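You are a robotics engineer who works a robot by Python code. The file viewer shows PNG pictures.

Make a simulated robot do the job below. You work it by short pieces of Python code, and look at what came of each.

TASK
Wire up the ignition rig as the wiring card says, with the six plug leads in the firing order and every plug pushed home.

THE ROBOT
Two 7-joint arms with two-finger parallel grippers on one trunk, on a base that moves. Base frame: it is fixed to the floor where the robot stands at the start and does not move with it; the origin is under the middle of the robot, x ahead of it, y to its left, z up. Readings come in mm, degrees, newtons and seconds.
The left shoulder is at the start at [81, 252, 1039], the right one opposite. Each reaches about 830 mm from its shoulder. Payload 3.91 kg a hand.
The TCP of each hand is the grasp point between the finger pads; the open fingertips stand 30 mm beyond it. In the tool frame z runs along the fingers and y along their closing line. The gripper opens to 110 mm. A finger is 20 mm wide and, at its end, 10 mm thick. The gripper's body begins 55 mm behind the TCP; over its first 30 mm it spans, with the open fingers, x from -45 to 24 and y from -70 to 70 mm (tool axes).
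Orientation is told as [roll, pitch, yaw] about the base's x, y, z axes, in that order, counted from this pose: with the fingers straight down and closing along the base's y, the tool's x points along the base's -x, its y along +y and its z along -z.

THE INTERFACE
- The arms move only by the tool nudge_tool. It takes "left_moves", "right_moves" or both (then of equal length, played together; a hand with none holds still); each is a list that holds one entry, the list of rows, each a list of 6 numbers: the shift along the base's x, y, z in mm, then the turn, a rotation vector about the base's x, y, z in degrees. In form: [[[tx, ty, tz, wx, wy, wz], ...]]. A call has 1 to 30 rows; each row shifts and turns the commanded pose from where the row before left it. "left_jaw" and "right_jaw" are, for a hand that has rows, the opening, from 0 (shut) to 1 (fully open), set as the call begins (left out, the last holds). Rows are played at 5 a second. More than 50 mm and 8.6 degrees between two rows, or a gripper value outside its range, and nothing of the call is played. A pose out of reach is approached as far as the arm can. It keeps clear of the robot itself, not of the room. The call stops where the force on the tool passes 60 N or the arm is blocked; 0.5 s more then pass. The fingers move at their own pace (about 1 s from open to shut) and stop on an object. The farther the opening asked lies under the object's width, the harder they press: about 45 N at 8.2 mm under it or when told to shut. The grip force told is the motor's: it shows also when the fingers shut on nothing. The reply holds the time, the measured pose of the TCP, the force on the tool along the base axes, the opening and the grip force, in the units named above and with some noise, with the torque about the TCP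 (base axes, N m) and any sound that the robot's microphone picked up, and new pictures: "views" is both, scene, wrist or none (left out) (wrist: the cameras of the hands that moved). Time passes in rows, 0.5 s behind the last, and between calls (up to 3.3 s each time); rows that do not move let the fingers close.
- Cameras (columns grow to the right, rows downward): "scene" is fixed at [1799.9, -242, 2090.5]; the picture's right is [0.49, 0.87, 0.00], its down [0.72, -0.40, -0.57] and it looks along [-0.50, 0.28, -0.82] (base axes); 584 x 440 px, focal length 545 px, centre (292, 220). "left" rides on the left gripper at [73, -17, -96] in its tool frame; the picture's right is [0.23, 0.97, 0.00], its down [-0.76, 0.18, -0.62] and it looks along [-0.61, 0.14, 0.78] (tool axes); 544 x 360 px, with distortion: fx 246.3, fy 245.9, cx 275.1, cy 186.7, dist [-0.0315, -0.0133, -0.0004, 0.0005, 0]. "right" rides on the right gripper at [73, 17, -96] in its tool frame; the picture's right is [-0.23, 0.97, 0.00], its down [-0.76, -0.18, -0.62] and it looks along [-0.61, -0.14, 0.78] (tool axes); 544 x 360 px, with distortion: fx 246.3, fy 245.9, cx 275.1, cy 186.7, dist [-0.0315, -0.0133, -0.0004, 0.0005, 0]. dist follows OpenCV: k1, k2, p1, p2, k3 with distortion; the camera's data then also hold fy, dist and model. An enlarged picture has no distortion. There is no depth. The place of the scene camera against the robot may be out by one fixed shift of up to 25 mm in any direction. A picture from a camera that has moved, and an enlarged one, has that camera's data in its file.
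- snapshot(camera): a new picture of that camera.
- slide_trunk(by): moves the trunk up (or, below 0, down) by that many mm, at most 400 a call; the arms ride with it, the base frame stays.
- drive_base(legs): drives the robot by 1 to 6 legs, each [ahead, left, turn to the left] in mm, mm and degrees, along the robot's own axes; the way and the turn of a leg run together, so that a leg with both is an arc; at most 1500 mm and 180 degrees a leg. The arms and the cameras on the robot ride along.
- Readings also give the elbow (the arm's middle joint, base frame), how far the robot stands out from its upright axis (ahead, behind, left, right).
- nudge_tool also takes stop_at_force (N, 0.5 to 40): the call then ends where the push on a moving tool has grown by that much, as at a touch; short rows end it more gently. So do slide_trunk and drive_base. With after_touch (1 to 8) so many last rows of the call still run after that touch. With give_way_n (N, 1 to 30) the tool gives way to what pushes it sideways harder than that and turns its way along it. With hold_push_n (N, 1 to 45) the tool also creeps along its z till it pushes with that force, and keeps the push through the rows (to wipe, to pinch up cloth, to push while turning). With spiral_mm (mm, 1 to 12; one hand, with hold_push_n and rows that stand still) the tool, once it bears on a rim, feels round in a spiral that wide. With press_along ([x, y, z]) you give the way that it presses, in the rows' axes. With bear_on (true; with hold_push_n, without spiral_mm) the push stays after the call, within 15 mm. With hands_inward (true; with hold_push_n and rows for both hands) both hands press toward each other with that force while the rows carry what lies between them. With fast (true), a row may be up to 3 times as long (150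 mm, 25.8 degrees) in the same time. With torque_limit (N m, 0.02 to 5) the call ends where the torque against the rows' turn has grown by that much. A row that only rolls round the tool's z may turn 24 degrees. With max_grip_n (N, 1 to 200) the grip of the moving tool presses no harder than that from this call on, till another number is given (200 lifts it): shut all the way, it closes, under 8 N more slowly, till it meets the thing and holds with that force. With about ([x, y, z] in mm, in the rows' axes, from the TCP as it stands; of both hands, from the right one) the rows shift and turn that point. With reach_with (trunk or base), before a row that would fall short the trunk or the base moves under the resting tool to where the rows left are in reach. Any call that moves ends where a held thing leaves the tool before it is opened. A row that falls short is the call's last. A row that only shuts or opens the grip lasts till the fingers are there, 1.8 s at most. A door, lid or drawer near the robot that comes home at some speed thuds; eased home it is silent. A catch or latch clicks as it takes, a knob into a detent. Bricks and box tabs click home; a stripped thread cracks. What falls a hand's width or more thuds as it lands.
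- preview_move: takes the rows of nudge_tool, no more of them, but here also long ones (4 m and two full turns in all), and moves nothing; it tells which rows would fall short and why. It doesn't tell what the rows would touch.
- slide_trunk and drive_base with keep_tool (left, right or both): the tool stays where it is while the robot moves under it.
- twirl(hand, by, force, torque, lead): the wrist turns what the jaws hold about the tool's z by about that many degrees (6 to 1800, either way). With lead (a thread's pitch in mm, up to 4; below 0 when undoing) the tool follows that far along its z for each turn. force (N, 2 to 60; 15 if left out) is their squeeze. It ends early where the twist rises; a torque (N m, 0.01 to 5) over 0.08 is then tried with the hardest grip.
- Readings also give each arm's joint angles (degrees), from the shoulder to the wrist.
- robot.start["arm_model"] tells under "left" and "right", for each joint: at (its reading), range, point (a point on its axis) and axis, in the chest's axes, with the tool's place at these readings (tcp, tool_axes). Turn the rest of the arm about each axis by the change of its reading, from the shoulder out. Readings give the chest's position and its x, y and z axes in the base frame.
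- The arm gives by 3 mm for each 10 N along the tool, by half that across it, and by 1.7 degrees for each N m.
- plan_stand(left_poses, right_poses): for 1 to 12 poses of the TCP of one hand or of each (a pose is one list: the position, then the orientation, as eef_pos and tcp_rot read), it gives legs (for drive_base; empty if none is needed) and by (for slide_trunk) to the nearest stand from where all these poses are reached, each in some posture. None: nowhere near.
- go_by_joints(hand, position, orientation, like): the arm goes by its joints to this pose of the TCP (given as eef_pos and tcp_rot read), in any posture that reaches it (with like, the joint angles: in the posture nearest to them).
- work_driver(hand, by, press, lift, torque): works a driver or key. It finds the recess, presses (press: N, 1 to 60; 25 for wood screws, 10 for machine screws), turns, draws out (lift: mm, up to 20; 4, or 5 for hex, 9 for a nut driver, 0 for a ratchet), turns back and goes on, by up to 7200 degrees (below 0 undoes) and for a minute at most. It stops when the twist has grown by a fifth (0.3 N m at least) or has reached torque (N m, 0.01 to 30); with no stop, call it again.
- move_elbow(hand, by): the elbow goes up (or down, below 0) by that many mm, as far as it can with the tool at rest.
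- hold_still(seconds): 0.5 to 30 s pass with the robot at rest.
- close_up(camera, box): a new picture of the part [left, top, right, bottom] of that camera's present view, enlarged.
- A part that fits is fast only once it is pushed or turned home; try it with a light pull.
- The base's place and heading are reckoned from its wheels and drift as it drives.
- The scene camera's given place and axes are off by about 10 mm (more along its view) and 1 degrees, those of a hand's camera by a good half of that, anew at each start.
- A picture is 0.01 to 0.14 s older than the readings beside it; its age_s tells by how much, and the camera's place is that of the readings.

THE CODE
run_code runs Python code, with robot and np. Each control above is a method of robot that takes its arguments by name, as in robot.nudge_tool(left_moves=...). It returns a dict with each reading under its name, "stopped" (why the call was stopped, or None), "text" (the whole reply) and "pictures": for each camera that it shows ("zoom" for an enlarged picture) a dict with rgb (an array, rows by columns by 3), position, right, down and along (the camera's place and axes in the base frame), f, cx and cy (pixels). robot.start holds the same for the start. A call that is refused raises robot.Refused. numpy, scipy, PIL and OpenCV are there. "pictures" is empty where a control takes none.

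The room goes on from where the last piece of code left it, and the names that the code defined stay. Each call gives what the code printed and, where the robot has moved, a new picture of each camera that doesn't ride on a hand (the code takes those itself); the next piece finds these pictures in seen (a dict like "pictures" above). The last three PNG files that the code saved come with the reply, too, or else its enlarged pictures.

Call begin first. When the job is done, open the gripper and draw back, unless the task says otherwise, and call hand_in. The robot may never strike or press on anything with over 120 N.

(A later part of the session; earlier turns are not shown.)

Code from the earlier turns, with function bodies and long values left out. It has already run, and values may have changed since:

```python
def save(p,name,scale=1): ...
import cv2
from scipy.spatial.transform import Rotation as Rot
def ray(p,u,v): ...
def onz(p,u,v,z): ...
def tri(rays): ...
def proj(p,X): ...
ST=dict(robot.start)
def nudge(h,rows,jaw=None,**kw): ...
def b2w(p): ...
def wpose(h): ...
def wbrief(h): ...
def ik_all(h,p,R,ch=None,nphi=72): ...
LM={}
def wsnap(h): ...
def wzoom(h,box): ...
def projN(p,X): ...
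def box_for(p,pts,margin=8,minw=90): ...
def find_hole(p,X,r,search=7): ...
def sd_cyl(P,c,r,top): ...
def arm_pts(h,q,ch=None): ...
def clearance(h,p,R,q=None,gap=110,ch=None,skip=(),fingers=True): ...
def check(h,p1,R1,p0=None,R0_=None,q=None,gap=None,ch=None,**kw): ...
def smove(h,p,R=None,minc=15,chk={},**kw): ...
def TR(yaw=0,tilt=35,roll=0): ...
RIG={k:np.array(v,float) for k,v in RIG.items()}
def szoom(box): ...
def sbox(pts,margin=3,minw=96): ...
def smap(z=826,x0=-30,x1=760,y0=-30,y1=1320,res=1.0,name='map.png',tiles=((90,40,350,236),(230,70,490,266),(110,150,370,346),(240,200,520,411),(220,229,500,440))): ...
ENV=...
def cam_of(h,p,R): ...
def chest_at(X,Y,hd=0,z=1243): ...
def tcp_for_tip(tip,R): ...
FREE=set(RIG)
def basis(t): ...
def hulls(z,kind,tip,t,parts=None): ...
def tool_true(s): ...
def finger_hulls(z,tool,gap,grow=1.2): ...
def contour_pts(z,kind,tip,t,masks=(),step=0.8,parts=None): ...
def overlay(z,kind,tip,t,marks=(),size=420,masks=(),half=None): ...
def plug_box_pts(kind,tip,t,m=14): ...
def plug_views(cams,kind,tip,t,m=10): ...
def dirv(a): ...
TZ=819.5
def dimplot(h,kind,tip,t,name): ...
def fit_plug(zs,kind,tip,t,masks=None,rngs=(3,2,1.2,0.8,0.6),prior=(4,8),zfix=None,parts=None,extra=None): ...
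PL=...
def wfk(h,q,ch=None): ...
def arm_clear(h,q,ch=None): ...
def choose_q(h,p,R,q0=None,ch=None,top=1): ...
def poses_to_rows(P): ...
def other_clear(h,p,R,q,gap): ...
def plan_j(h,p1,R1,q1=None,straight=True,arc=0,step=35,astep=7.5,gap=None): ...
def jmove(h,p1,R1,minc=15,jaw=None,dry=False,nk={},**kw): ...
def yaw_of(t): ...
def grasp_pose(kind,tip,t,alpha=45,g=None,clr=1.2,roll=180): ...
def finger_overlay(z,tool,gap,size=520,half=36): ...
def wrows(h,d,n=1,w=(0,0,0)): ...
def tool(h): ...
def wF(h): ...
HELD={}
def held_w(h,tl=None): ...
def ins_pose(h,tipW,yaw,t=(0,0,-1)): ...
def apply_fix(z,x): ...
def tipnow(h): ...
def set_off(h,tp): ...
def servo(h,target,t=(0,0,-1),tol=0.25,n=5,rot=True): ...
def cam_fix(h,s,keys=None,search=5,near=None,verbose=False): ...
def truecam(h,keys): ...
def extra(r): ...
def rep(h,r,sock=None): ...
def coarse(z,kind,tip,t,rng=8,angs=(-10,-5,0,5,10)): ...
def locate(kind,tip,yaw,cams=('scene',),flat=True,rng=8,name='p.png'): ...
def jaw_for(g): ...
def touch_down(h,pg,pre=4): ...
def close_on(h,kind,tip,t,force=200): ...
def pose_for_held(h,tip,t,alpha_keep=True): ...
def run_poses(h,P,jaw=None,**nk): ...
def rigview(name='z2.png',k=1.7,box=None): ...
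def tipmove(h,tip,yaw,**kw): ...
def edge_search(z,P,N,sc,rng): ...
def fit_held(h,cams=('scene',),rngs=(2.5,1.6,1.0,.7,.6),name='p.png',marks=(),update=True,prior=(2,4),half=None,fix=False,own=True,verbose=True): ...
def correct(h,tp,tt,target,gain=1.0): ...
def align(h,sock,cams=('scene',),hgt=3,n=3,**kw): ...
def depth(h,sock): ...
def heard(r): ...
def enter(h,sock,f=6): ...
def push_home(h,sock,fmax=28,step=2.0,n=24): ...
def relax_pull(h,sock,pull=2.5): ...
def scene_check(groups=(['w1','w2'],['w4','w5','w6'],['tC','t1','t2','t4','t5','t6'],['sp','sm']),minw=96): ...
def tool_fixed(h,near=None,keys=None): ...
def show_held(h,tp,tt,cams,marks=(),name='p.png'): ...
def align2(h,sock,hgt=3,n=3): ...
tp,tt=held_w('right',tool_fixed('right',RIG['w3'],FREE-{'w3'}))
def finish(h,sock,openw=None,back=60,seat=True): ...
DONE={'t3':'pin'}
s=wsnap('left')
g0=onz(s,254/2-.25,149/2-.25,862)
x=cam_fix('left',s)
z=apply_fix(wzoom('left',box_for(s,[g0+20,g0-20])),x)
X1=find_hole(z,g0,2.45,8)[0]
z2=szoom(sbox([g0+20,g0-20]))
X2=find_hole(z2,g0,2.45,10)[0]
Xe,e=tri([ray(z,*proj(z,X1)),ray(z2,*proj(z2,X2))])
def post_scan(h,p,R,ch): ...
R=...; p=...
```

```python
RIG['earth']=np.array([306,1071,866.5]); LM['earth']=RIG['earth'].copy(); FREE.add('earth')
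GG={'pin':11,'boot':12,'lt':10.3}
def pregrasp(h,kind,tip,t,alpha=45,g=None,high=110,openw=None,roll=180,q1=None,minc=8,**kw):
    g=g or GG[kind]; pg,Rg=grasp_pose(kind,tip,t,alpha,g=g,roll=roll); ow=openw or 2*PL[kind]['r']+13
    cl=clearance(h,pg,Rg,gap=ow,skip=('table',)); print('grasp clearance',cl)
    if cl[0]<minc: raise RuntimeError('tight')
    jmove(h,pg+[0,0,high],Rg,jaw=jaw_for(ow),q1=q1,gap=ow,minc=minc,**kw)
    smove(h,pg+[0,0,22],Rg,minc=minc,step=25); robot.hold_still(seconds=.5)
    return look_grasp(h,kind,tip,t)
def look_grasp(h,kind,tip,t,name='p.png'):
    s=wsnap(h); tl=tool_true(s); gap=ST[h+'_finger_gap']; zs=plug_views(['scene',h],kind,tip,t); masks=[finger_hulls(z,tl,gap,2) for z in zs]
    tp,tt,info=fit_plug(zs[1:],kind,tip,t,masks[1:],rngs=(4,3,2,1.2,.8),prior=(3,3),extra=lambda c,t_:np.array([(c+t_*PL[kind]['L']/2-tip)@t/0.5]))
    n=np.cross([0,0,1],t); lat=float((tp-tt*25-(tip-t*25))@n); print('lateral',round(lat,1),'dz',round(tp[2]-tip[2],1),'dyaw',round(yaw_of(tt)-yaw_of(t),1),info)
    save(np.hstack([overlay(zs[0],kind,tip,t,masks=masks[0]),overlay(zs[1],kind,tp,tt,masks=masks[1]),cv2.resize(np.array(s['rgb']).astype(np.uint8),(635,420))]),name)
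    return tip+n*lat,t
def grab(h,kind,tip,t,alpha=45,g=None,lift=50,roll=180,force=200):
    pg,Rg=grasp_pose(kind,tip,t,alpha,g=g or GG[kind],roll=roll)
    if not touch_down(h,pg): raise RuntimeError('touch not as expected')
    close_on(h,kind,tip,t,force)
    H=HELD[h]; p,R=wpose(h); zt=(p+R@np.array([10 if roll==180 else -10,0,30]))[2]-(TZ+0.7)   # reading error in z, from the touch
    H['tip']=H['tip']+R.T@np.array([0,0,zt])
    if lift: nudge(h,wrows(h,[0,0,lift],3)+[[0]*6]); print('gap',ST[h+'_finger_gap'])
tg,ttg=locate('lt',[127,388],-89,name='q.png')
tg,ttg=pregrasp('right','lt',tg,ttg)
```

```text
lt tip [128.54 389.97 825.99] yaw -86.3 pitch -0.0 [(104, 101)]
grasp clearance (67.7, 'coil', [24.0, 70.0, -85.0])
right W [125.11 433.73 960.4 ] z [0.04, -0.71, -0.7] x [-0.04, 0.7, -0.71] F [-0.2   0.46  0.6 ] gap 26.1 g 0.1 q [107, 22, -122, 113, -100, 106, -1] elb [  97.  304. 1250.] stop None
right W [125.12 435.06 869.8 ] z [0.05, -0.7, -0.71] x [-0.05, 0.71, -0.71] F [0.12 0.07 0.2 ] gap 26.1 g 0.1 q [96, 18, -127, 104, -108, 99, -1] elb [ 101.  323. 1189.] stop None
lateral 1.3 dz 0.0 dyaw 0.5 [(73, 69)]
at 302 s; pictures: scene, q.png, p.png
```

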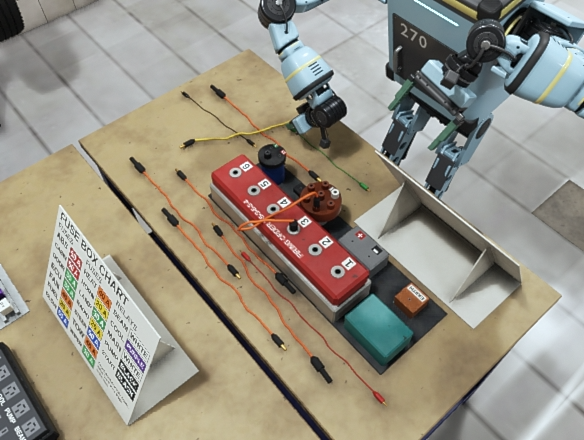

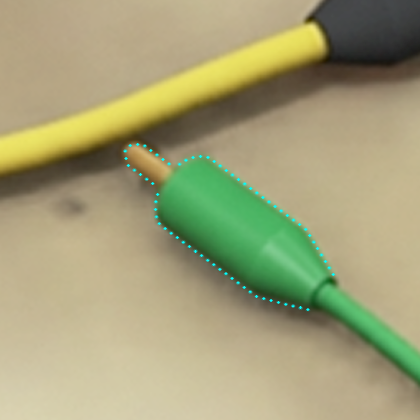

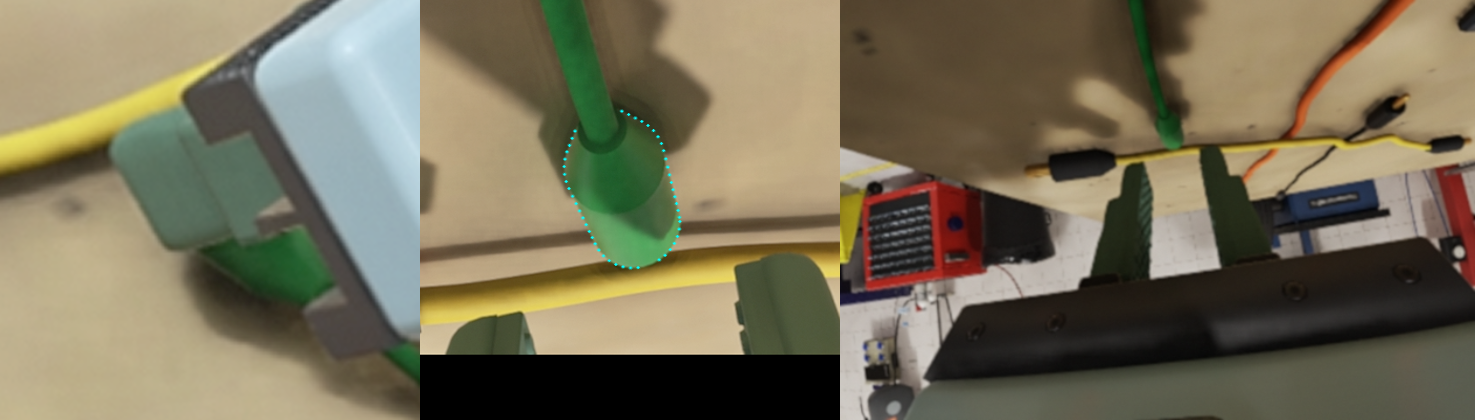

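```python
grab('right','lt',tg,ttg,lift=60)
p1,R1=ins_pose('right',[180,490,960],40); jmove('right',p1,R1,astep=6,step=25)
tipmove('right',RIG['c1']+[0,0,30],30,step=25); tipmove('right',RIG['c1']+[0,0,12],30,step=10,minc=8); robot.hold_still(seconds=.5)
for i in range(2): tp,tt=fit_held('right',('scene','left'),fix=True,rngs=(3,2,1.2,.8,.6),prior=(3,3),marks=[RIG['c1']]); print(tp-RIG['c1'])
rigview(box=sbox([[0,350,820],[450,850,820],[0,700,1100],[100,300,1000]],5))
```

```text
touch True [ 0.4  -1.51 -0.88]
closed gap 11.4 g 45.5 [-13.95   0.    45.25] [-0.71  0.    0.71]
gap 11.4
right W [ 162.63  477.03 1001.5 ] z [0.54, 0.46, -0.71] x [0.54, 0.46, 0.71] F [ 0.   0.  -0.7] gap 11.4 g 45.3 q [92, 66, -101, 136, -140, 43, 48] elb [ -59.  113. 1207.] stop None
right W [ 263.51  501.09 1005.  ] z [0.61, 0.35, -0.7] x [0.61, 0.35, 0.71] F [ 0.12  0.07 -0.1 ] gap 11.4 g 44.6 q [93, 51, -97, 118, -139, 48, 56] elb [   9.  161. 1198.] stop None
right W [263.07 498.83 985.5 ] z [0.61, 0.35, -0.71] x [0.61, 0.36, 0.71] F [-0.27  0.17 -0.8 ] gap 11.4 g 45.5 q [90, 51, -97, 117, -142, 46, 56] elb [   9.  168. 1188.] stop None
held right tip [-13.47  -0.07  44.44] t [-71.35   0.01  70.07] d [ 0.27 -0.07 -1.03] | tilt [-0.15 -0.4 ] [(44, 44), (39, 18), (25, 23)]
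[-1.99  0.23 10.22]
held right tip [-13.51   0.06  44.36] t [-71.44   0.03  69.97] d [-0.05  0.13 -0.08] | tilt [-0.21 -0.45] [(46, 46), (39, 19), (26, 24)]
[-1.99  0.07 10.23]
at 314 s; pictures: scene, p.png, z2.png
```

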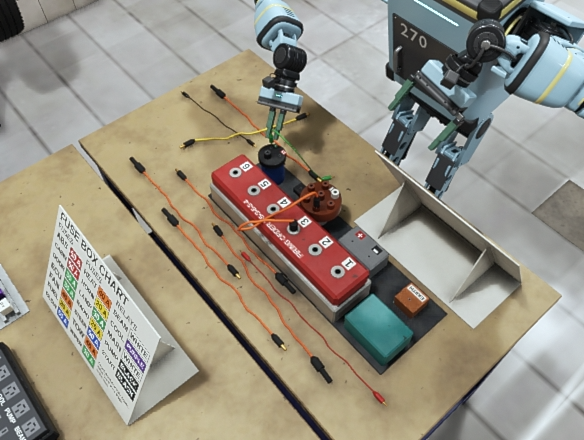

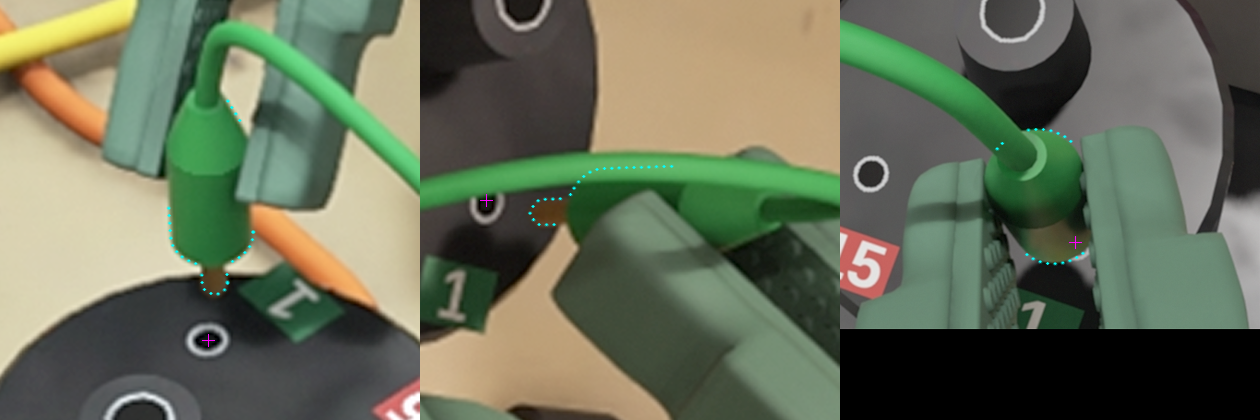

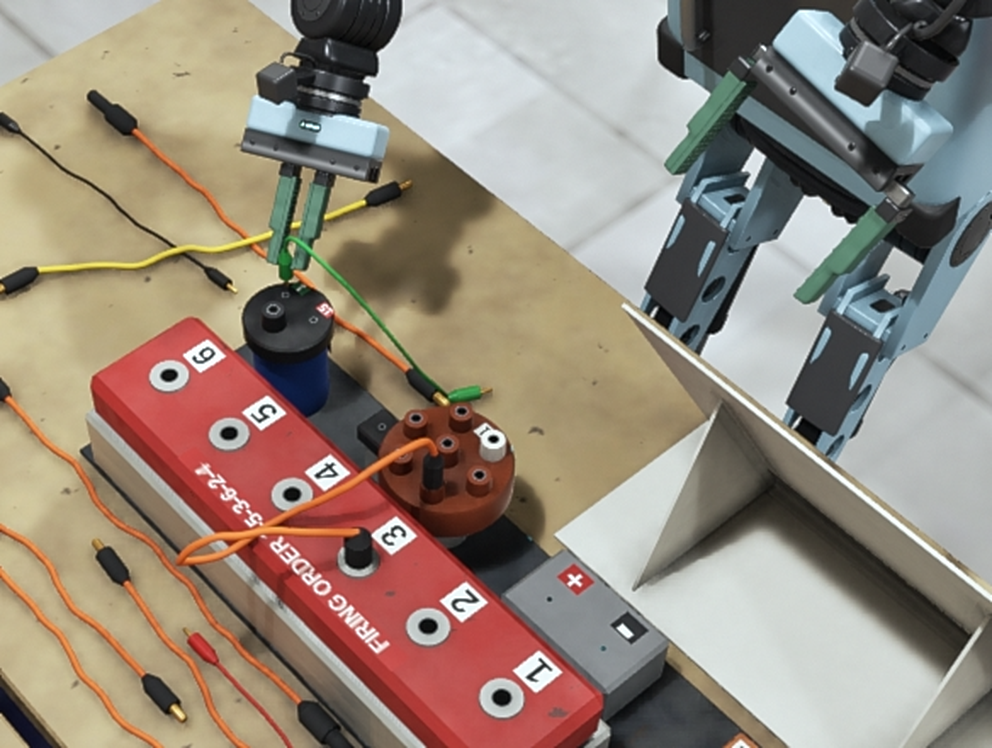

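```python
def tipfix(h,sock):
    tp,tt=held_w(h,tool_fixed(h,RIG[sock],FREE-{sock})); return tp-RIG[sock]
correct('right',tp,tt,RIG['c1']+[0,0,3])
tp,tt=align2('right','c1',hgt=2.5)
enter('right','c1',f=4); e=tipfix('right','c1'); print(e)
if e[2]<-2.5: sn=push_home('right','c1',fmax=22,step=1.5); print(sn)
tp,tt=held_w('right',tool_fixed('right',RIG['c1'],FREE-{'c1'})); print(tp-RIG['c1']); show_held('right',tp,tt,['scene','left'],[RIG['c1']])
```

```text
err [1.22 0.88 3.51] tilt [-0.2  -0.49]
   err [-0.66  0.03  2.51] tilt [-0.26 -0.49]
   err [-0.51  0.08  2.74] tilt [-0.24 -0.51]
enter: depth 1.5 F [1.62 0.75 0.6 ] True []
[-0.32 -0.02 -3.25]
  d 3.5 F [ 0.58 -0.14  2.3 ] []
  d 3.5 F [ 0.1  -0.44  6.4 ] []
  d 5.7 F [ 0.14 -1.16  7.2 ] []
  d 5.5 F [ 0.61 -0.45  8.8 ] []
  d 5.8 F [ 0.95 -0.33  9.4 ] []
  d 9.2 F [-0.03 -1.84  6.8 ] ['heard: snap']
  d 10.7 F [-0.17 -1.6   8.2 ] []
  d 10.7 F [-1.79 -2.76 13.1 ] []
True
[ -0.07  -0.   -12.11]
at 326 s; pictures: scene, p.png
```

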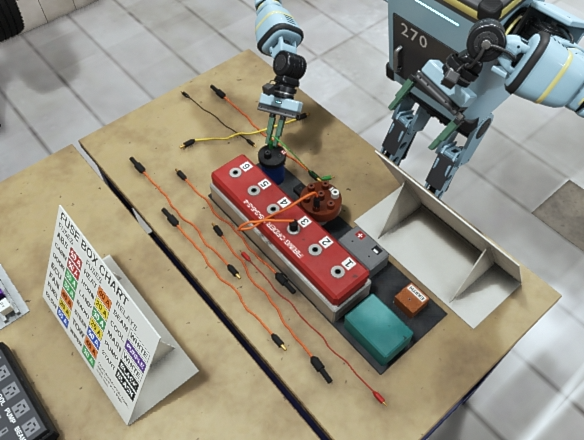

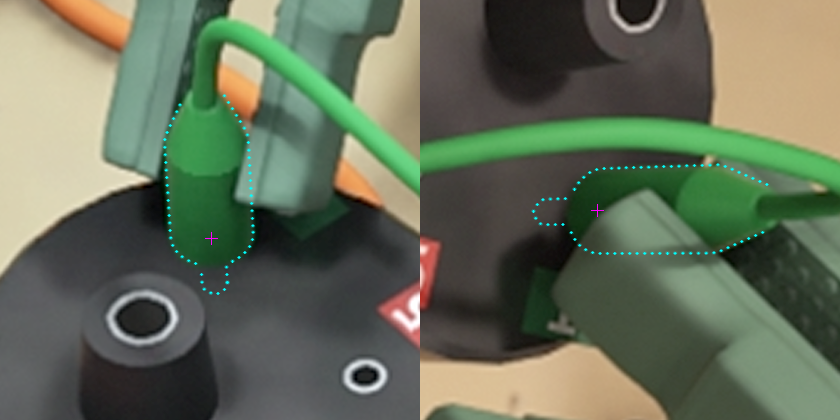

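```python
finish('right','c1',seat=False)
p,R=wpose('right'); smove('right',p-40*R[:,2]+[0,0,20])
smove('right',[150,580,1080],TR(15,35,0),jaw=0.8); robot.hold_still(seconds=.5)
save(wsnap('right'),'a.png',2)
def nearmap(z=827,name='map.png'): smap(z=z,y1=900,x1=560,res=0.8,tiles=((170,60,400,233),),name=name)
nearmap()
```

```text
pull: depth 10.6 F [-0.31  1.72 -3.8 ]
right W [ 228.65  477.19 1004.9 ] z [0.61, 0.35, -0.71] x [0.61, 0.36, 0.7] F [ 0.02  0.51 -0.4 ] gap 20.2 g 0.0 q [90, 58, -96, 125, -140, 49, 55] elb [ -24.  139. 1197.] stop None
[]
right W [ 203.45  462.41 1052.  ] z [0.61, 0.36, -0.71] x [0.61, 0.36, 0.71] F [ 0.17 -0.14  0.3 ] gap 20.2 g 0.0 q [96, 64, -94, 133, -133, 52, 53] elb [ -49.  122. 1222.] stop None
right W [ 149.62  581.15 1082.6 ] z [0.56, 0.15, -0.82] x [0.79, 0.21, 0.58] F [ 0.08 -0.53 -0.1 ] gap 88.3 g 0.0 q [101, 34, -90, 135, -126, 88, 86] elb [  76.  244. 1238.] stop None
at 336 s; pictures: scene, a.png, map.png
```

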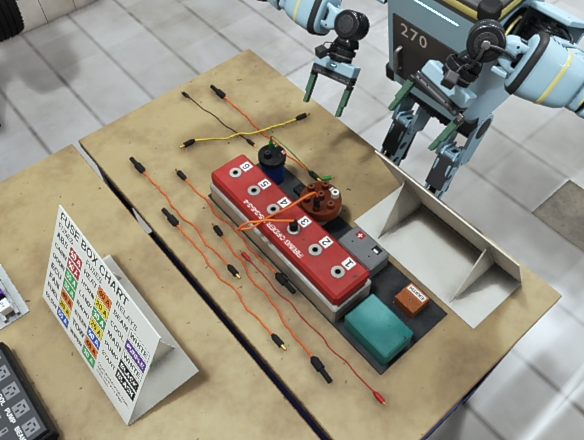

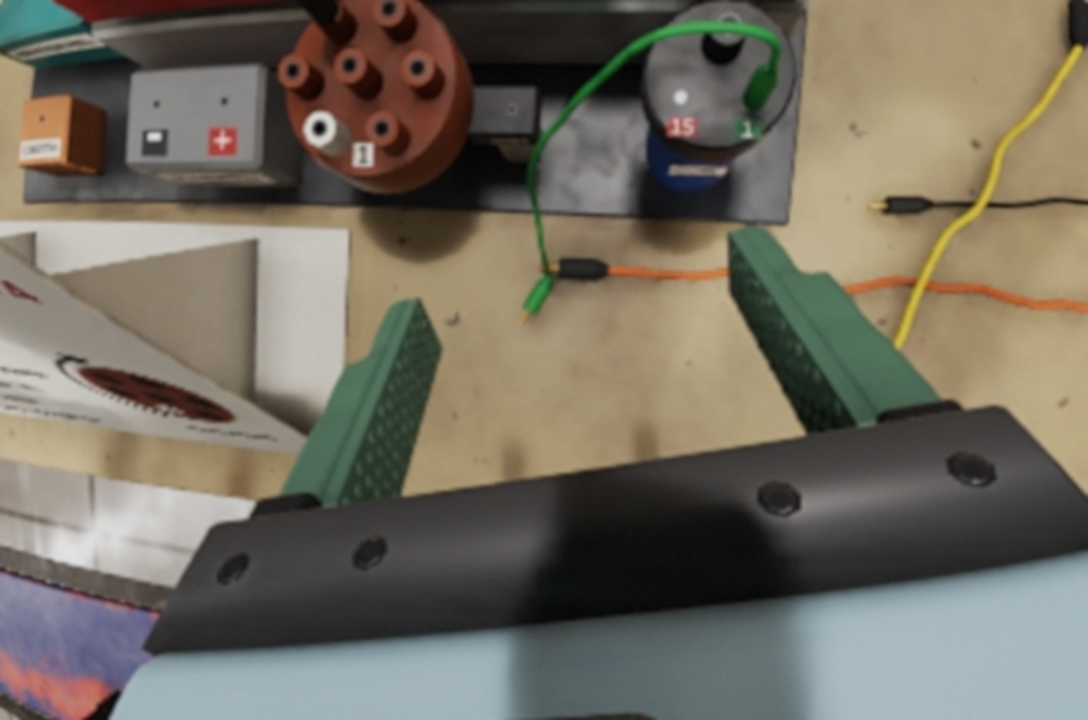

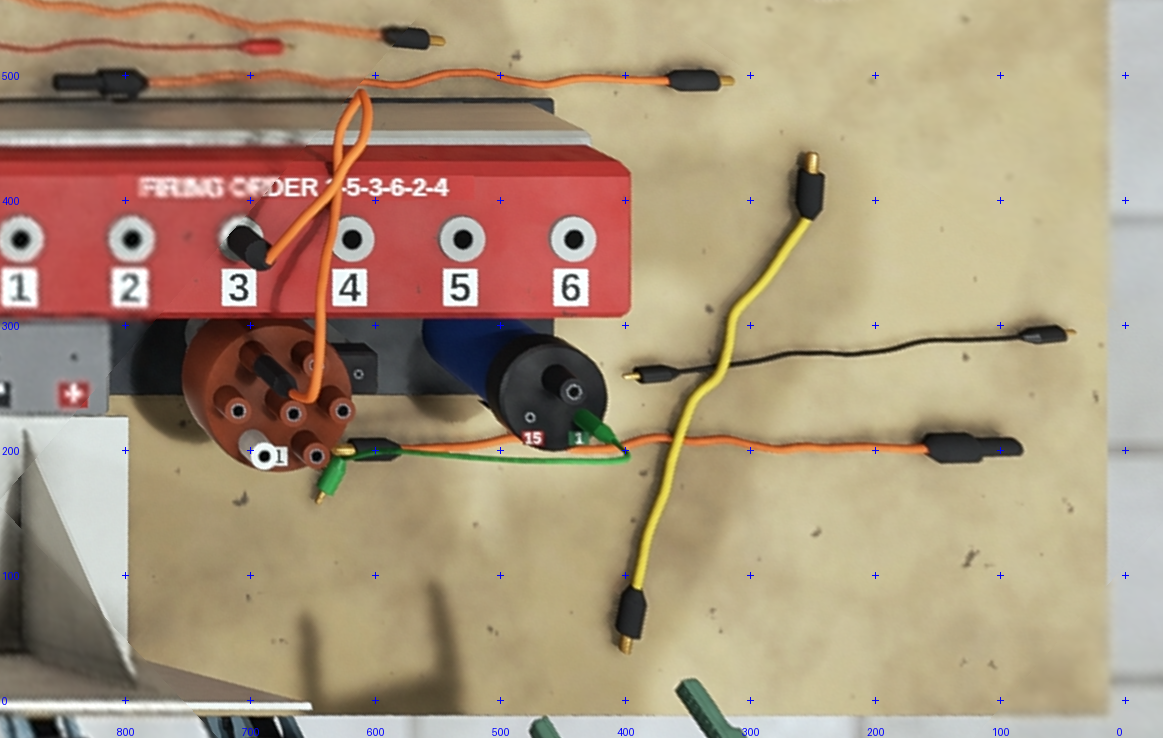

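```python
def steep_pick(h,kind,tip,t,roll=180,g=None,high=130,lift=25,openw=None,alpha=85,**kw):
    g=g or PL[kind]['bl']/2
    tip,t=pregrasp(h,kind,tip,t,alpha=alpha,g=g,high=high,roll=roll,openw=openw,**kw)
    return tip,t
def steep_grab(h,kind,tip,t,roll=180,g=None,lift=25,alpha=85): grab(h,kind,tip,t,alpha=alpha,g=g or PL[kind]['bl']/2,roll=roll,lift=lift)
def lay(h,centre,yaw,hover=22,slack=5,openw=None,astep=7,**kw):
    k=HELD[h]['kind']; t2=dirv(yaw); tip2=np.r_[np.array(centre)+(PL[k]['front']+PL[k]['bl']/2)*t2[:2],TZ+PL[k]['r']]
    p1,R1=pose_for_held(h,tip2,t2); smove(h,p1+[0,0,hover],R1,minc=8,step=20,astep=astep,**kw)
    touch_down(h,p1); nudge(h,[[0]*6]*2,jaw=jaw_for(openw or 2*PL[k]['r']+slack)); del HELD[h]
    return locate(k,tip2,yaw,cams=(h,),rng=5,name='q.png')
def tilt_regrasp(h,kind,tip,t,a0=85,alpha=45):
    g0=PL[kind]['bl']/2; n=9
    c=check(h,*grasp_pose(kind,tip,t,alpha,g=GG[kind],clr=4),skip=('table',)); print(c)
    if not c['ok'] or c['clear'][0]<8: raise RuntimeError('tilt')
    run_poses(h,[grasp_pose(kind,tip,t,a_,g=g_,clr=4) for a_,g_ in zip(np.linspace(a0,alpha,n),np.linspace(g0,GG[kind],n))]); robot.hold_still(seconds=.5)
    return look_grasp(h,kind,tip,t)
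tg,ttg=locate('lt',[157,646],155,cams=('right','scene'),flat=False,name='q.png')
tg,ttg=steep_pick('right','lt',tg,dirv(yaw_of(ttg)),high=170)
```

```text
lt tip [156.55 646.23 825.81] yaw 152.0 pitch 0.7 [(122, 119), (118, 109)]
grasp clearance (7.3, 'coil', [73.0, 17.0, -96.0])
Traceback (most recent call last):
  File "code77", line 18, in <module>
    tg,ttg=steep_pick('right','lt',tg,dirv(yaw_of(ttg)),high=170)
           ~~~~~~~~~~^^^^^^^^^^^^^^^^^^^^^^^^^^^^^^^^^^^^^^^^^^^^
  File "code77", line 3, in steep_pick
    tip,t=pregrasp(h,kind,tip,t,alpha=alpha,g=g,high=high,roll=roll,openw=openw,**kw)
          ~~~~~~~~^^^^^^^^^^^^^^^^^^^^^^^^^^^^^^^^^^^^^^^^^^^^^^^^^^^^^^^^^^^^^^^^^^^
  File "code73", line 6, in pregrasp
    if cl[0]<minc: raise RuntimeError('tight')
                   ^^^^^^^^^^^^^^^^^^^^^^^^^^^
RuntimeError: tight
at 336 s; pictures: q.png
```

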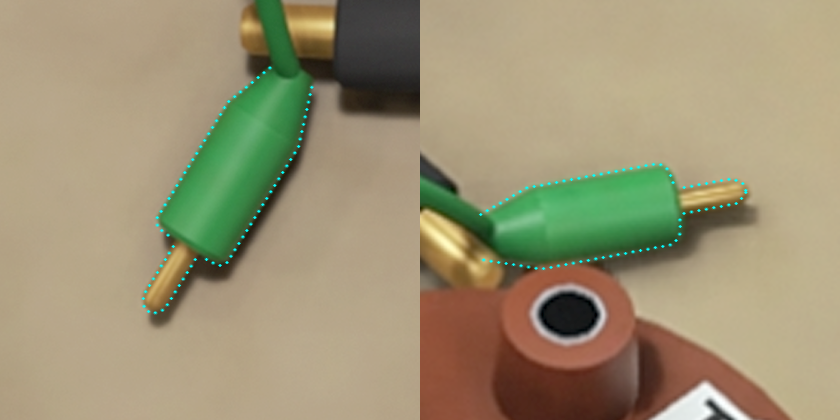

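```python
tg,ttg=steep_pick('right','lt',tg,dirv(yaw_of(ttg)),high=170,alpha=97,openw=23)
```

```text
grasp clearance (23.9, 'cap', [24.0, -70.0, -55.0])
right W [ 173.69  637.11 1018.  ] z [0.1, -0.06, -0.99] x [0.87, -0.47, 0.12] F [-0.27  0.17  0.6 ] gap 23.1 g 0.0 q [92, 16, -85, 102, -105, 97, 114] elb [ 102.  345. 1188.] stop None
right W [174.31 636.24 871.1 ] z [0.12, -0.06, -0.99] x [0.87, -0.47, 0.13] F [ 0.23 -0.77  0.  ] gap 23.1 g 0.0 q [80, 14, -94, 94, -119, 84, 111] elb [  83.  348. 1114.] stop None
lateral 0.4 dz 0.2 dyaw -0.3 [(121, 115)]
at 340 s; pictures: scene, p.png
```

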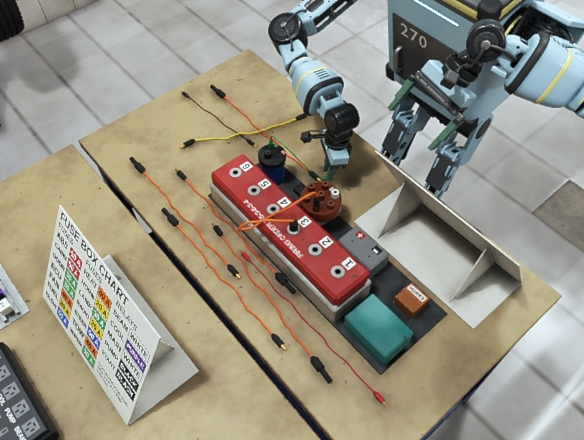

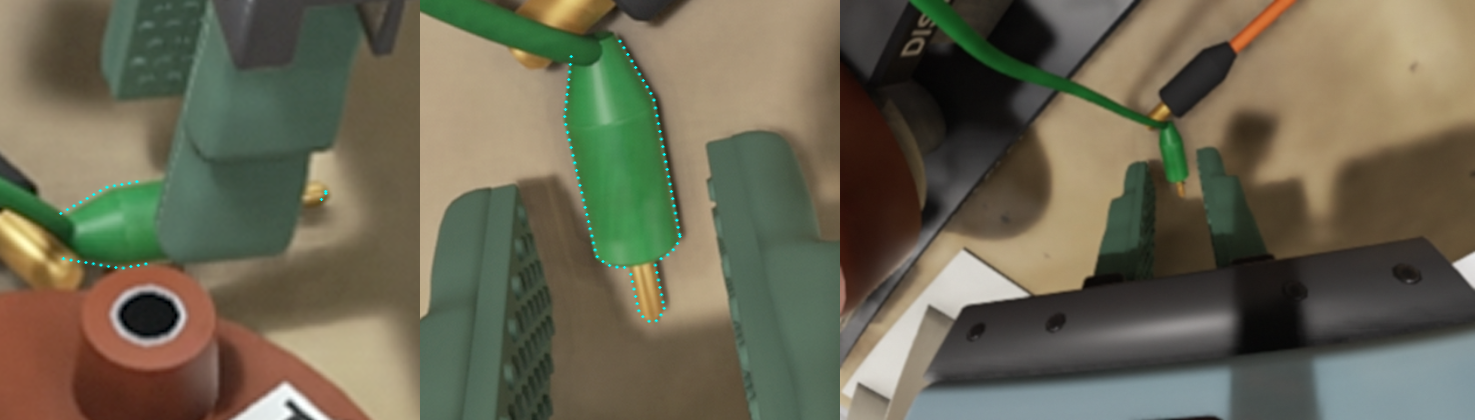

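```python
def grasp_pose(kind,tip,t,alpha=45,g=None,clr=1.2,roll=180):
    R=TR(yaw_of(t),90-alpha,roll); ca,sa=np.cos(np.radians(alpha)),np.sin(np.radians(alpha))
    g=(10*sa+3.5) if g is None else g
    c=np.array(tip,float)-np.array(t)*(PL[kind]['front']+g); c[2]=tip[2]-PL[kind]['r'] if SURF.get('own') else TZ; c[2]+=clr+10*abs(ca)
    return c-30*R[:,2],R
SURF={}
def grab(h,kind,tip,t,alpha=45,g=None,lift=50,roll=180,force=200):
    pg,Rg=grasp_pose(kind,tip,t,alpha,g=g or GG[kind],roll=roll)
    if not touch_down(h,pg): raise RuntimeError('touch not as expected')
    close_on(h,kind,tip,t,force)
    H=HELD[h]; p,R=wpose(h); zt=min((p+R@np.array([x,0,30]))[2] for x in(-10,10))-(TZ+0.7)
    H['tip']=H['tip']+R.T@np.array([0,0,zt])
    if lift: nudge(h,wrows(h,[0,0,lift],3)+[[0]*6]); print('gap',ST[h+'_finger_gap'])
steep_grab('right','lt',tg,ttg,alpha=97)
tg,ttg=lay('right',[135,620],105)
tg,ttg=tilt_regrasp('right','lt',tg,ttg,a0=97)
```

```text
touch True [-0.73  1.79  0.5 ]
closed gap 11.5 g 44.8 [-22.76   0.    24.35] [-0.99  0.   -0.13]
gap 11.5
right W [134.37 623.   874.1 ] z [0.03, -0.12, -0.99] x [0.26, -0.96, 0.12] F [ 0.23 -0.77 -1.  ] gap 11.0 g 44.7 q [73, 16, -87, 99, -121, 96, 158] elb [  66.  346. 1078.] stop None
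touch True [ 0.22  0.51 -0.02]
lt tip [125.59 636.2  826.  ] yaw 114.2 pitch -0.0 [(119, 49)]
{'ok': np.True_, 'clear': (7.8, 'coil', [30.0, -70.0, -115.0]), 'margin': 17.0, 'jump': 7, 'q': array([ 65.,  35., -82.,  90., -76.,  58., 105.])}
Traceback (most recent call last):
  File "code79", line 16, in <module>
    tg,ttg=tilt_regrasp('right','lt',tg,ttg,a0=97)
           ~~~~~~~~~~~~^^^^^^^^^^^^^^^^^^^^^^^^^^^
  File "code77", line 14, in tilt_regrasp
    if not c['ok'] or c['clear'][0]<8: raise RuntimeError('tilt')
                                       ^^^^^^^^^^^^^^^^^^^^^^^^^^
RuntimeError: tilt
at 350 s; pictures: scene, q.png
```

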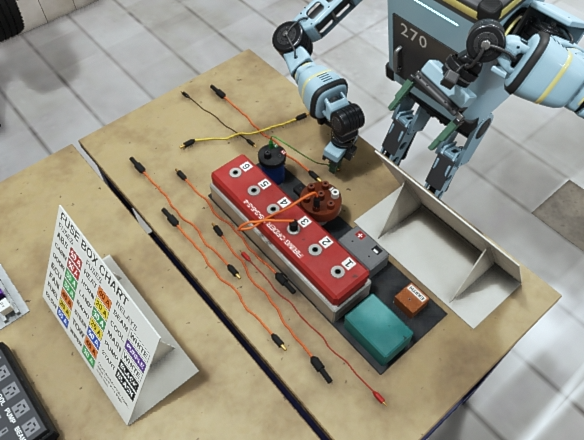

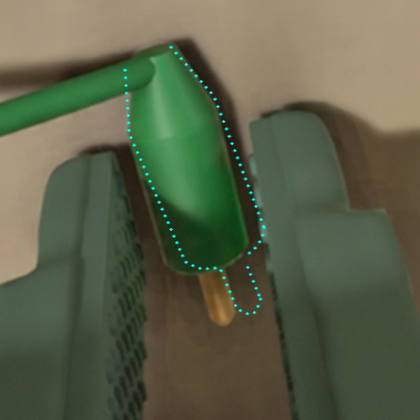

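```python
def refit(h,kind,tip,t,name='q.png'):
    s=wsnap(h); tl=tool_true(s); zs=plug_views([h],kind,tip,t); masks=[finger_hulls(z,tl,ST[h+'_finger_gap'],1) for z in zs]
    tp,tt,info=fit_plug(zs,kind,tip,t,masks,rngs=(3.5,2.5,1.5,1,.7),prior=(4,4),zfix=TZ+PL[kind]['r']); print('refit',tp,round(yaw_of(tt),1),info)
    save(overlay(zs[0],kind,tp,tt,masks=masks[0]),name); return tp,dirv(yaw_of(tt))
def lay(h,centre,yaw,hover=22,slack=5,openw=None,astep=7,**kw):
    k=HELD[h]['kind']; t2=dirv(yaw); tip2=np.r_[np.array(centre)+(PL[k]['front']+PL[k]['bl']/2)*t2[:2],TZ+PL[k]['r']]
    p1,R1=pose_for_held(h,tip2,t2); smove(h,p1+[0,0,hover],R1,minc=8,step=20,astep=astep,**kw)
    touch_down(h,p1); nudge(h,[[0]*6]*2,jaw=jaw_for(openw or 2*PL[k]['r']+slack)); del HELD[h]
    return refit(h,k,tip2,t2)
t2=dirv(105); tg,ttg=refit('right','lt',np.r_[np.array([135,620])+23*t2[:2],826],t2)
tg,ttg=tilt_regrasp('right','lt',tg,ttg,a0=97)
```

```text
refit [129.71 638.49 826.01] 106.5 [(119, 112)]
{'ok': np.True_, 'clear': (20.1, 'coil', [30.0, -70.0, -115.0]), 'margin': 16.2, 'jump': 7, 'q': array([ 64.,  37., -82.,  94., -80.,  52., 113.])}
right W [142.44 597.24 853.1 ] z [-0.2, 0.68, -0.71] x [0.2, -0.68, -0.71] F [ 0.63  0.06 -0.3 ] gap 18.3 g 0.1 q [54, 35, -68, 95, -88, 60, 114] elb [ -20.  235. 1033.] stop None
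lateral 2.9 dz -0.3 dyaw 0.1 [(73, 64)]
at 353 s; pictures: scene, q.png, p.png
```

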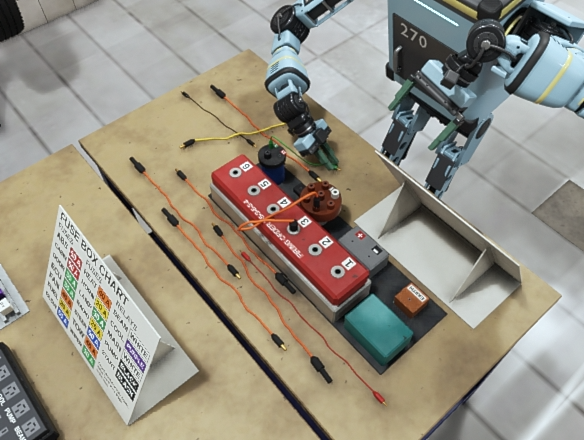

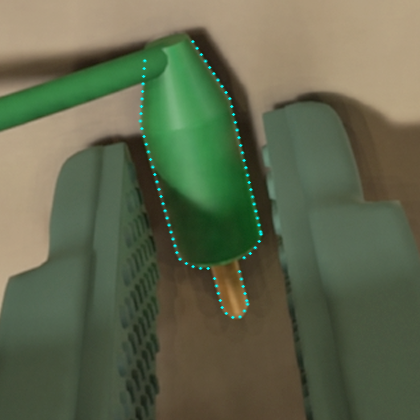

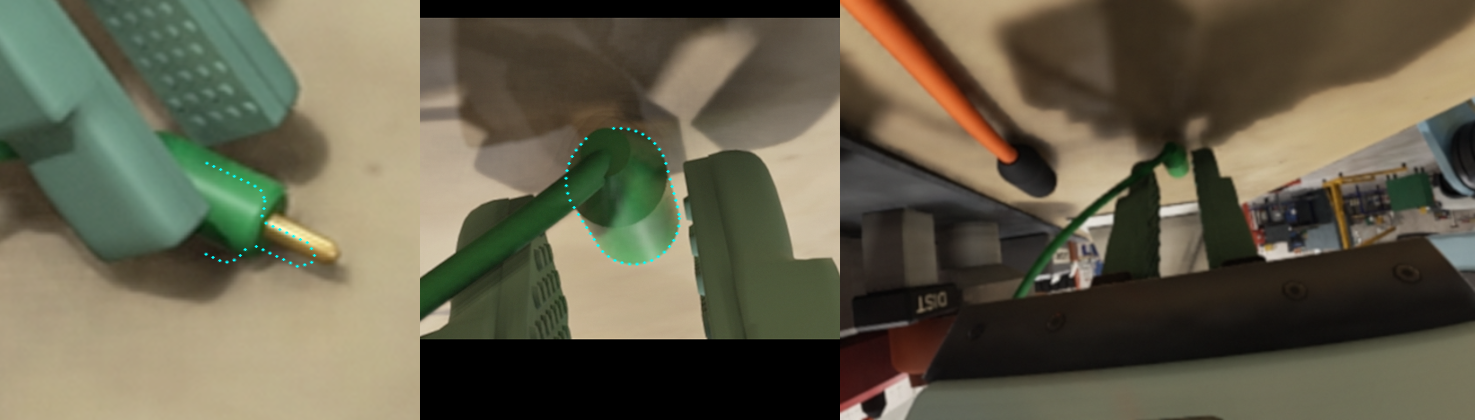

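```python
def scene_refit(h,kind,tip,t,name='q.png'):
    tl=tool(h); zs=plug_views(['scene'],kind,tip,t); masks=[finger_hulls(z,tl,ST[h+'_finger_gap'],3) for z in zs]
    tp,tt,info=fit_plug(zs,kind,tip,t,masks,rngs=(4,3,2,1.2,.8),prior=(4,1.5),zfix=TZ+PL[kind]['r']); print('scene refit',tp-tip,'along',round(float((tp-tip)@t),1),info)
    save(np.hstack([overlay(zs[0],kind,tp,tt,masks=masks[0],size=520),finger_overlay(zs[0],tl,ST[h+'_finger_gap'])]),name); return tp,tt
tp,tt=scene_refit('right','lt',tg,ttg)
tg=tg+ttg*float((tp-tg)@ttg)*0.7
grab('right','lt',tg,ttg,lift=50)
p1,R1=ins_pose('right',[190,610,925],30); jmove('right',p1,R1,astep=6,step=25)
p1,R1=ins_pose('right',RIG['dist'],25); print(clearance('right',p1,R1,gap=20,skip=('distb',)))
p1,R1=ins_pose('right',RIG['dist'],40); print(clearance('right',p1,R1,gap=20,skip=('distb',)))
p1,R1=ins_pose('right',RIG['dist'],55); print(clearance('right',p1,R1,gap=20,skip=('distb',)))
rigview(box=sbox([[0,350,820],[450,850,820],[0,700,1100],[100,300,1000]],5))
```

```text
scene refit [-0.18  0.62 -0.01] along 0.6 [(53, 34)]
touch True [-0.01 -1.24  0.32]
closed gap 11.6 g 45.2 [-13.47   0.    48.41] [-0.71  0.    0.71]
gap 11.6
right W [170.46 597.07 969.1 ] z [0.61, 0.35, -0.71] x [0.61, 0.35, 0.7] F [ 0.29  0.34 -1.  ] gap 11.6 g 44.9 q [77, 38, -91, 128, -157, 70, 69] elb [  33.  223. 1119.] stop None
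(1.5, 'cap', [10.0, -20.0, 30.0])
(3.5, 'cap', [10.0, -20.0, 30.0])
(7.1, 'cap', [10.0, -20.0, 30.0])
at 363 s; pictures: scene, q.png, z2.png
```

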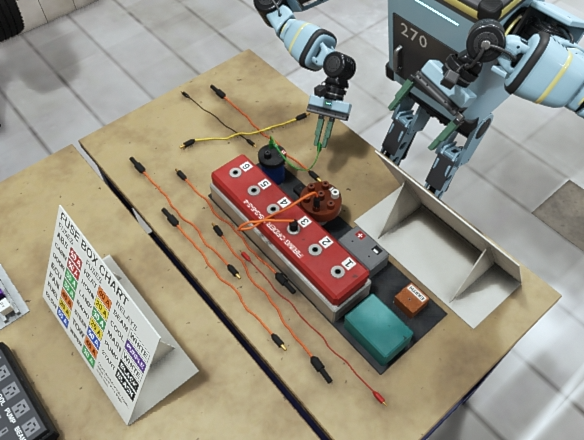

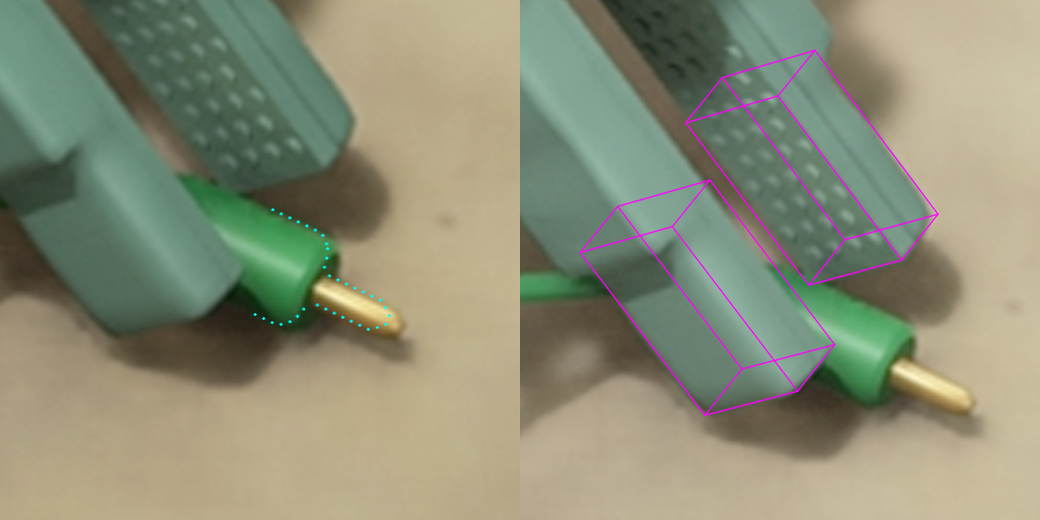

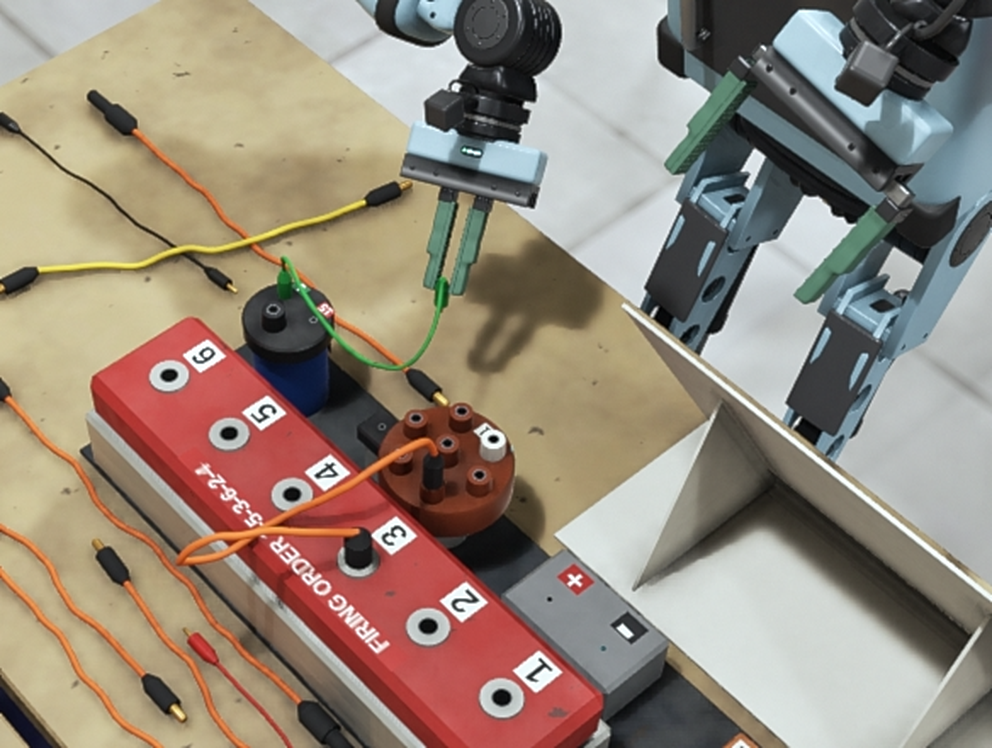

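```python
s=wsnap('left'); x=cam_fix('left',s); z=apply_fix(wzoom('left',box_for(s,[RIG['tC']+np.array([a,b,-25]) for a in(-75,75) for b in(-100,75)])),x)
im=cv2.resize(np.array(z['rgb']).astype(np.uint8),None,fx=2,fy=2,interpolation=cv2.INTER_CUBIC)
for r_,zz,col in((58,921.5,(0,255,255)),(60,895,(0,255,0))):
    for a_ in range(0,360,6):
        q=projN(z,np.r_[RIG['tC'][:2],zz]+r_*dirv(a_))*2+.5; cv2.circle(im,(int(q[0]),int(q[1])),1,col,-1)
save(im,'p.png')
def sd_plugs(P,skip=None):
    d=np.full(P.shape[:-1],1e3)
    for k,kind in DONE.items():
        pl=PL[kind]; d=np.minimum(d,np.minimum(sd_cyl(P,RIG[k],pl['r'],RIG[k][2]+pl['bl']+2),sd_cyl(P,RIG[k],pl['r']*0.6,RIG[k][2]+pl['bl']+10)))
    return d
def sd_towers(P):
    d=np.full(P.shape[:-1],1e3)
    for k in RIG:
        if k[0]=='t' or k=='coil': d=np.minimum(d,sd_cyl(P,RIG[k],10,RIG[k][2]))
        if k[0]=='w': d=np.minimum(d,sd_cyl(P,RIG[k],17,RIG[k][2]))
    return d
ENV['plugs']=sd_plugs; ENV['towers']=sd_towers
def hand_pts(h,gap):
    key=(h,round(gap))
    if key in HP: return HP[key]
    s=1 if h=='right' else -1; P=[]
    for sy in(-1,1):
        for zz,th in((30,10),(20,11),(10,12),(0,17),(-12,17),(-25,18),(-38,18),(-50,18)):
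            for xx in(-10,0,10): P+= [[xx,sy*gap/2,zz,0],[xx,sy*(gap/2+th),zz,0]]
    for zz in(-55,-70,-85,-100,-115):
        for xx in(-24,0,24):
            for yy in np.linspace(-70,70,13):
                if zz==-55 or xx!=0 or abs(yy)==70: P.append([xx,yy,zz,0])
        if zz>-100:
            for yy in(-20,-7,7,20): P+=[[-45,yy,zz,0],[-35,yy,zz,0]]
    P+=[[73,17*s,-96,22],[0,0,-135,40],[0,0,-190,48]]
    HP[key]=np.array(P,float); return HP[key]
HP={}
def clearance(h,p,R,q=None,gap=110,ch=None,skip=(),fingers=True,all_=False):
    H=hand_pts(h,gap)
    if not fingers: H=H[96:]
    P=np.c_[H[:,:3]@R.T+p,H[:,3]]; nh=len(P)
    if q is not None: P=np.vstack([P,arm_pts(h,q,ch)])
    out=[]
    for n,f in ENV.items():
        if n in skip: continue
        d=f(P[:,:3])-P[:,3]; i=d.argmin(); out.append((round(float(d[i]),1),n,('arm' if i>=nh else H[i,:3].round().tolist())))
    out.sort(key=lambda a:a[0]); return out[:3] if all_ else out[0]
for psi in(40,50,55,60,65):
    p1,R1=ins_pose('right',RIG['dist']-[0,0,12],psi); print(psi,clearance('right',p1,R1,gap=17,skip=('distb',),all_=True))
```

```text
40 [(4.6, 'cap', [10.0, -18.0, 30.0]), (11.7, 'coil', [-24.0, 58.0, -55.0]), (15.2, 'towers', [10.0, -18.0, 30.0])]
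50 [(6.5, 'cap', [10.0, -18.0, 30.0]), (11.0, 'towers', [-24.0, 70.0, -55.0]), (11.7, 'coil', [-24.0, 47.0, -55.0])]
55 [(5.6, 'towers', [-24.0, 70.0, -70.0]), (7.7, 'cap', [10.0, -18.0, 30.0]), (11.7, 'coil', [-24.0, 47.0, -55.0])]
60 [(4.3, 'towers', [-24.0, 70.0, -70.0]), (4.6, 'coil', [-45.0, 20.0, -55.0]), (9.0, 'cap', [10.0, -18.0, 30.0])]
65 [(-2.6, 'coil', [-45.0, 20.0, -55.0]), (5.0, 'towers', [-24.0, 70.0, -70.0]), (10.4, 'cap', [10.0, -18.0, 30.0])]
at 363 s; pictures: p.png
```

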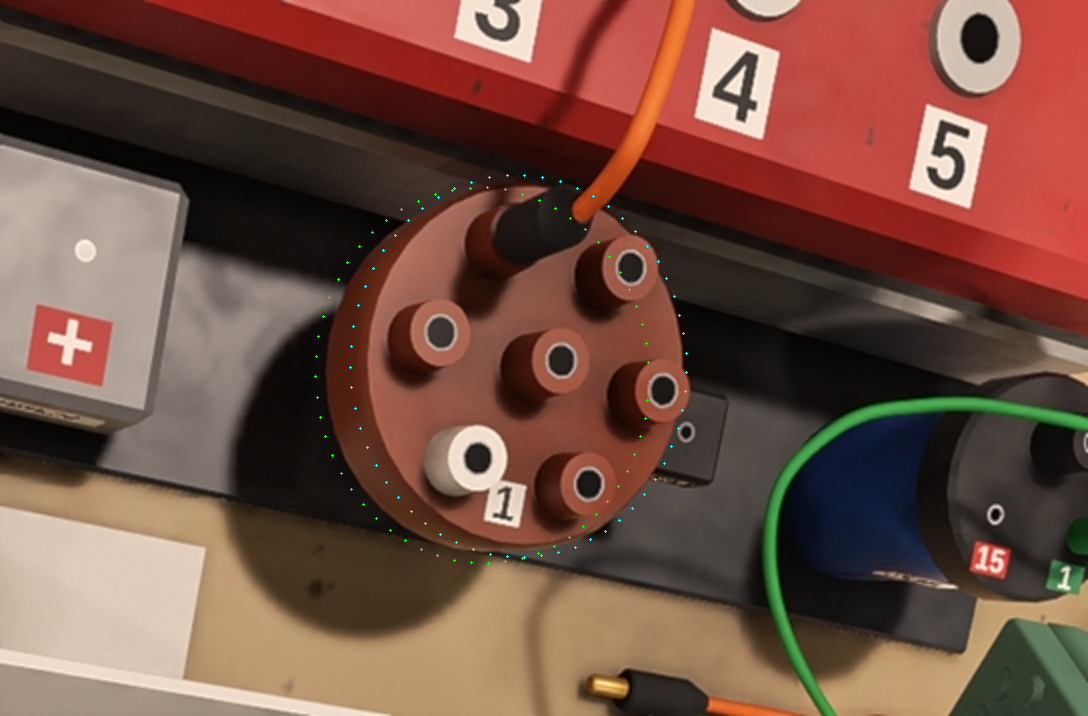

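```python
ENV['cap']=lambda P:sd_cyl(P,(293,731),56.5,923)
tipmove('right',[250,625,935],48,step=20,minc=5)
tipmove('right',RIG['dist']+[0,-4,40],48,step=12,minc=5); tipmove('right',RIG['dist']+[0,-3,12],48,step=10,minc=5); robot.hold_still(seconds=.5)
for i in range(2): tp,tt=fit_held('right',('scene','left'),fix=True,rngs=(3,2,1.2,.8,.6),prior=(3,3),marks=[RIG['dist']]); print(tp-RIG['dist'])
rigview(box=sbox([[150,450,820],[450,800,820],[150,700,1050],[200,450,1050]],5)); save(wsnap('right'),'a.png',1.5)
```

```text
right W [234.92 610.14 979.7 ] z [0.48, 0.53, -0.7] x [0.47, 0.53, 0.71] F [ 0.69 -0.57 -0.1 ] gap 11.6 g 44.8 q [86, 38, -94, 114, -136, 45, 43] elb [  50.  221. 1162.] stop None
right W [276.73 628.68 972.4 ] z [0.48, 0.53, -0.71] x [0.47, 0.53, 0.71] F [-0.07 -0.29  0.2 ] gap 11.6 g 44.6 q [88, 32, -95, 103, -131, 41, 38] elb [  69.  252. 1168.] stop None
right W [277.95 630.35 947.1 ] z [0.47, 0.52, -0.71] x [0.48, 0.53, 0.7] F [-0.48 -0.71  0.6 ] gap 11.6 g 44.7 q [86, 31, -96, 100, -133, 39, 38] elb [  66.  258. 1152.] stop None
held right tip [-15.71   0.57  47.27] t [-72.15   2.01  69.22] d [-0.67  0.58  0.44] | tilt [-0.24 -1.79] [(47, 45), (29, 29), (28, 23)]
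[ 1.18 -2.26  9.97]
held right tip [-15.62   0.52  47.26] t [-72.27   2.16  69.08] d [ 0.09 -0.04 -0.01] | tilt [-0.24 -1.92] [(47, 45), (29, 29), (28, 23)]
[ 1.19 -2.2  10.05]
at 368 s; pictures: scene, p.png, z2.png, a.png
```

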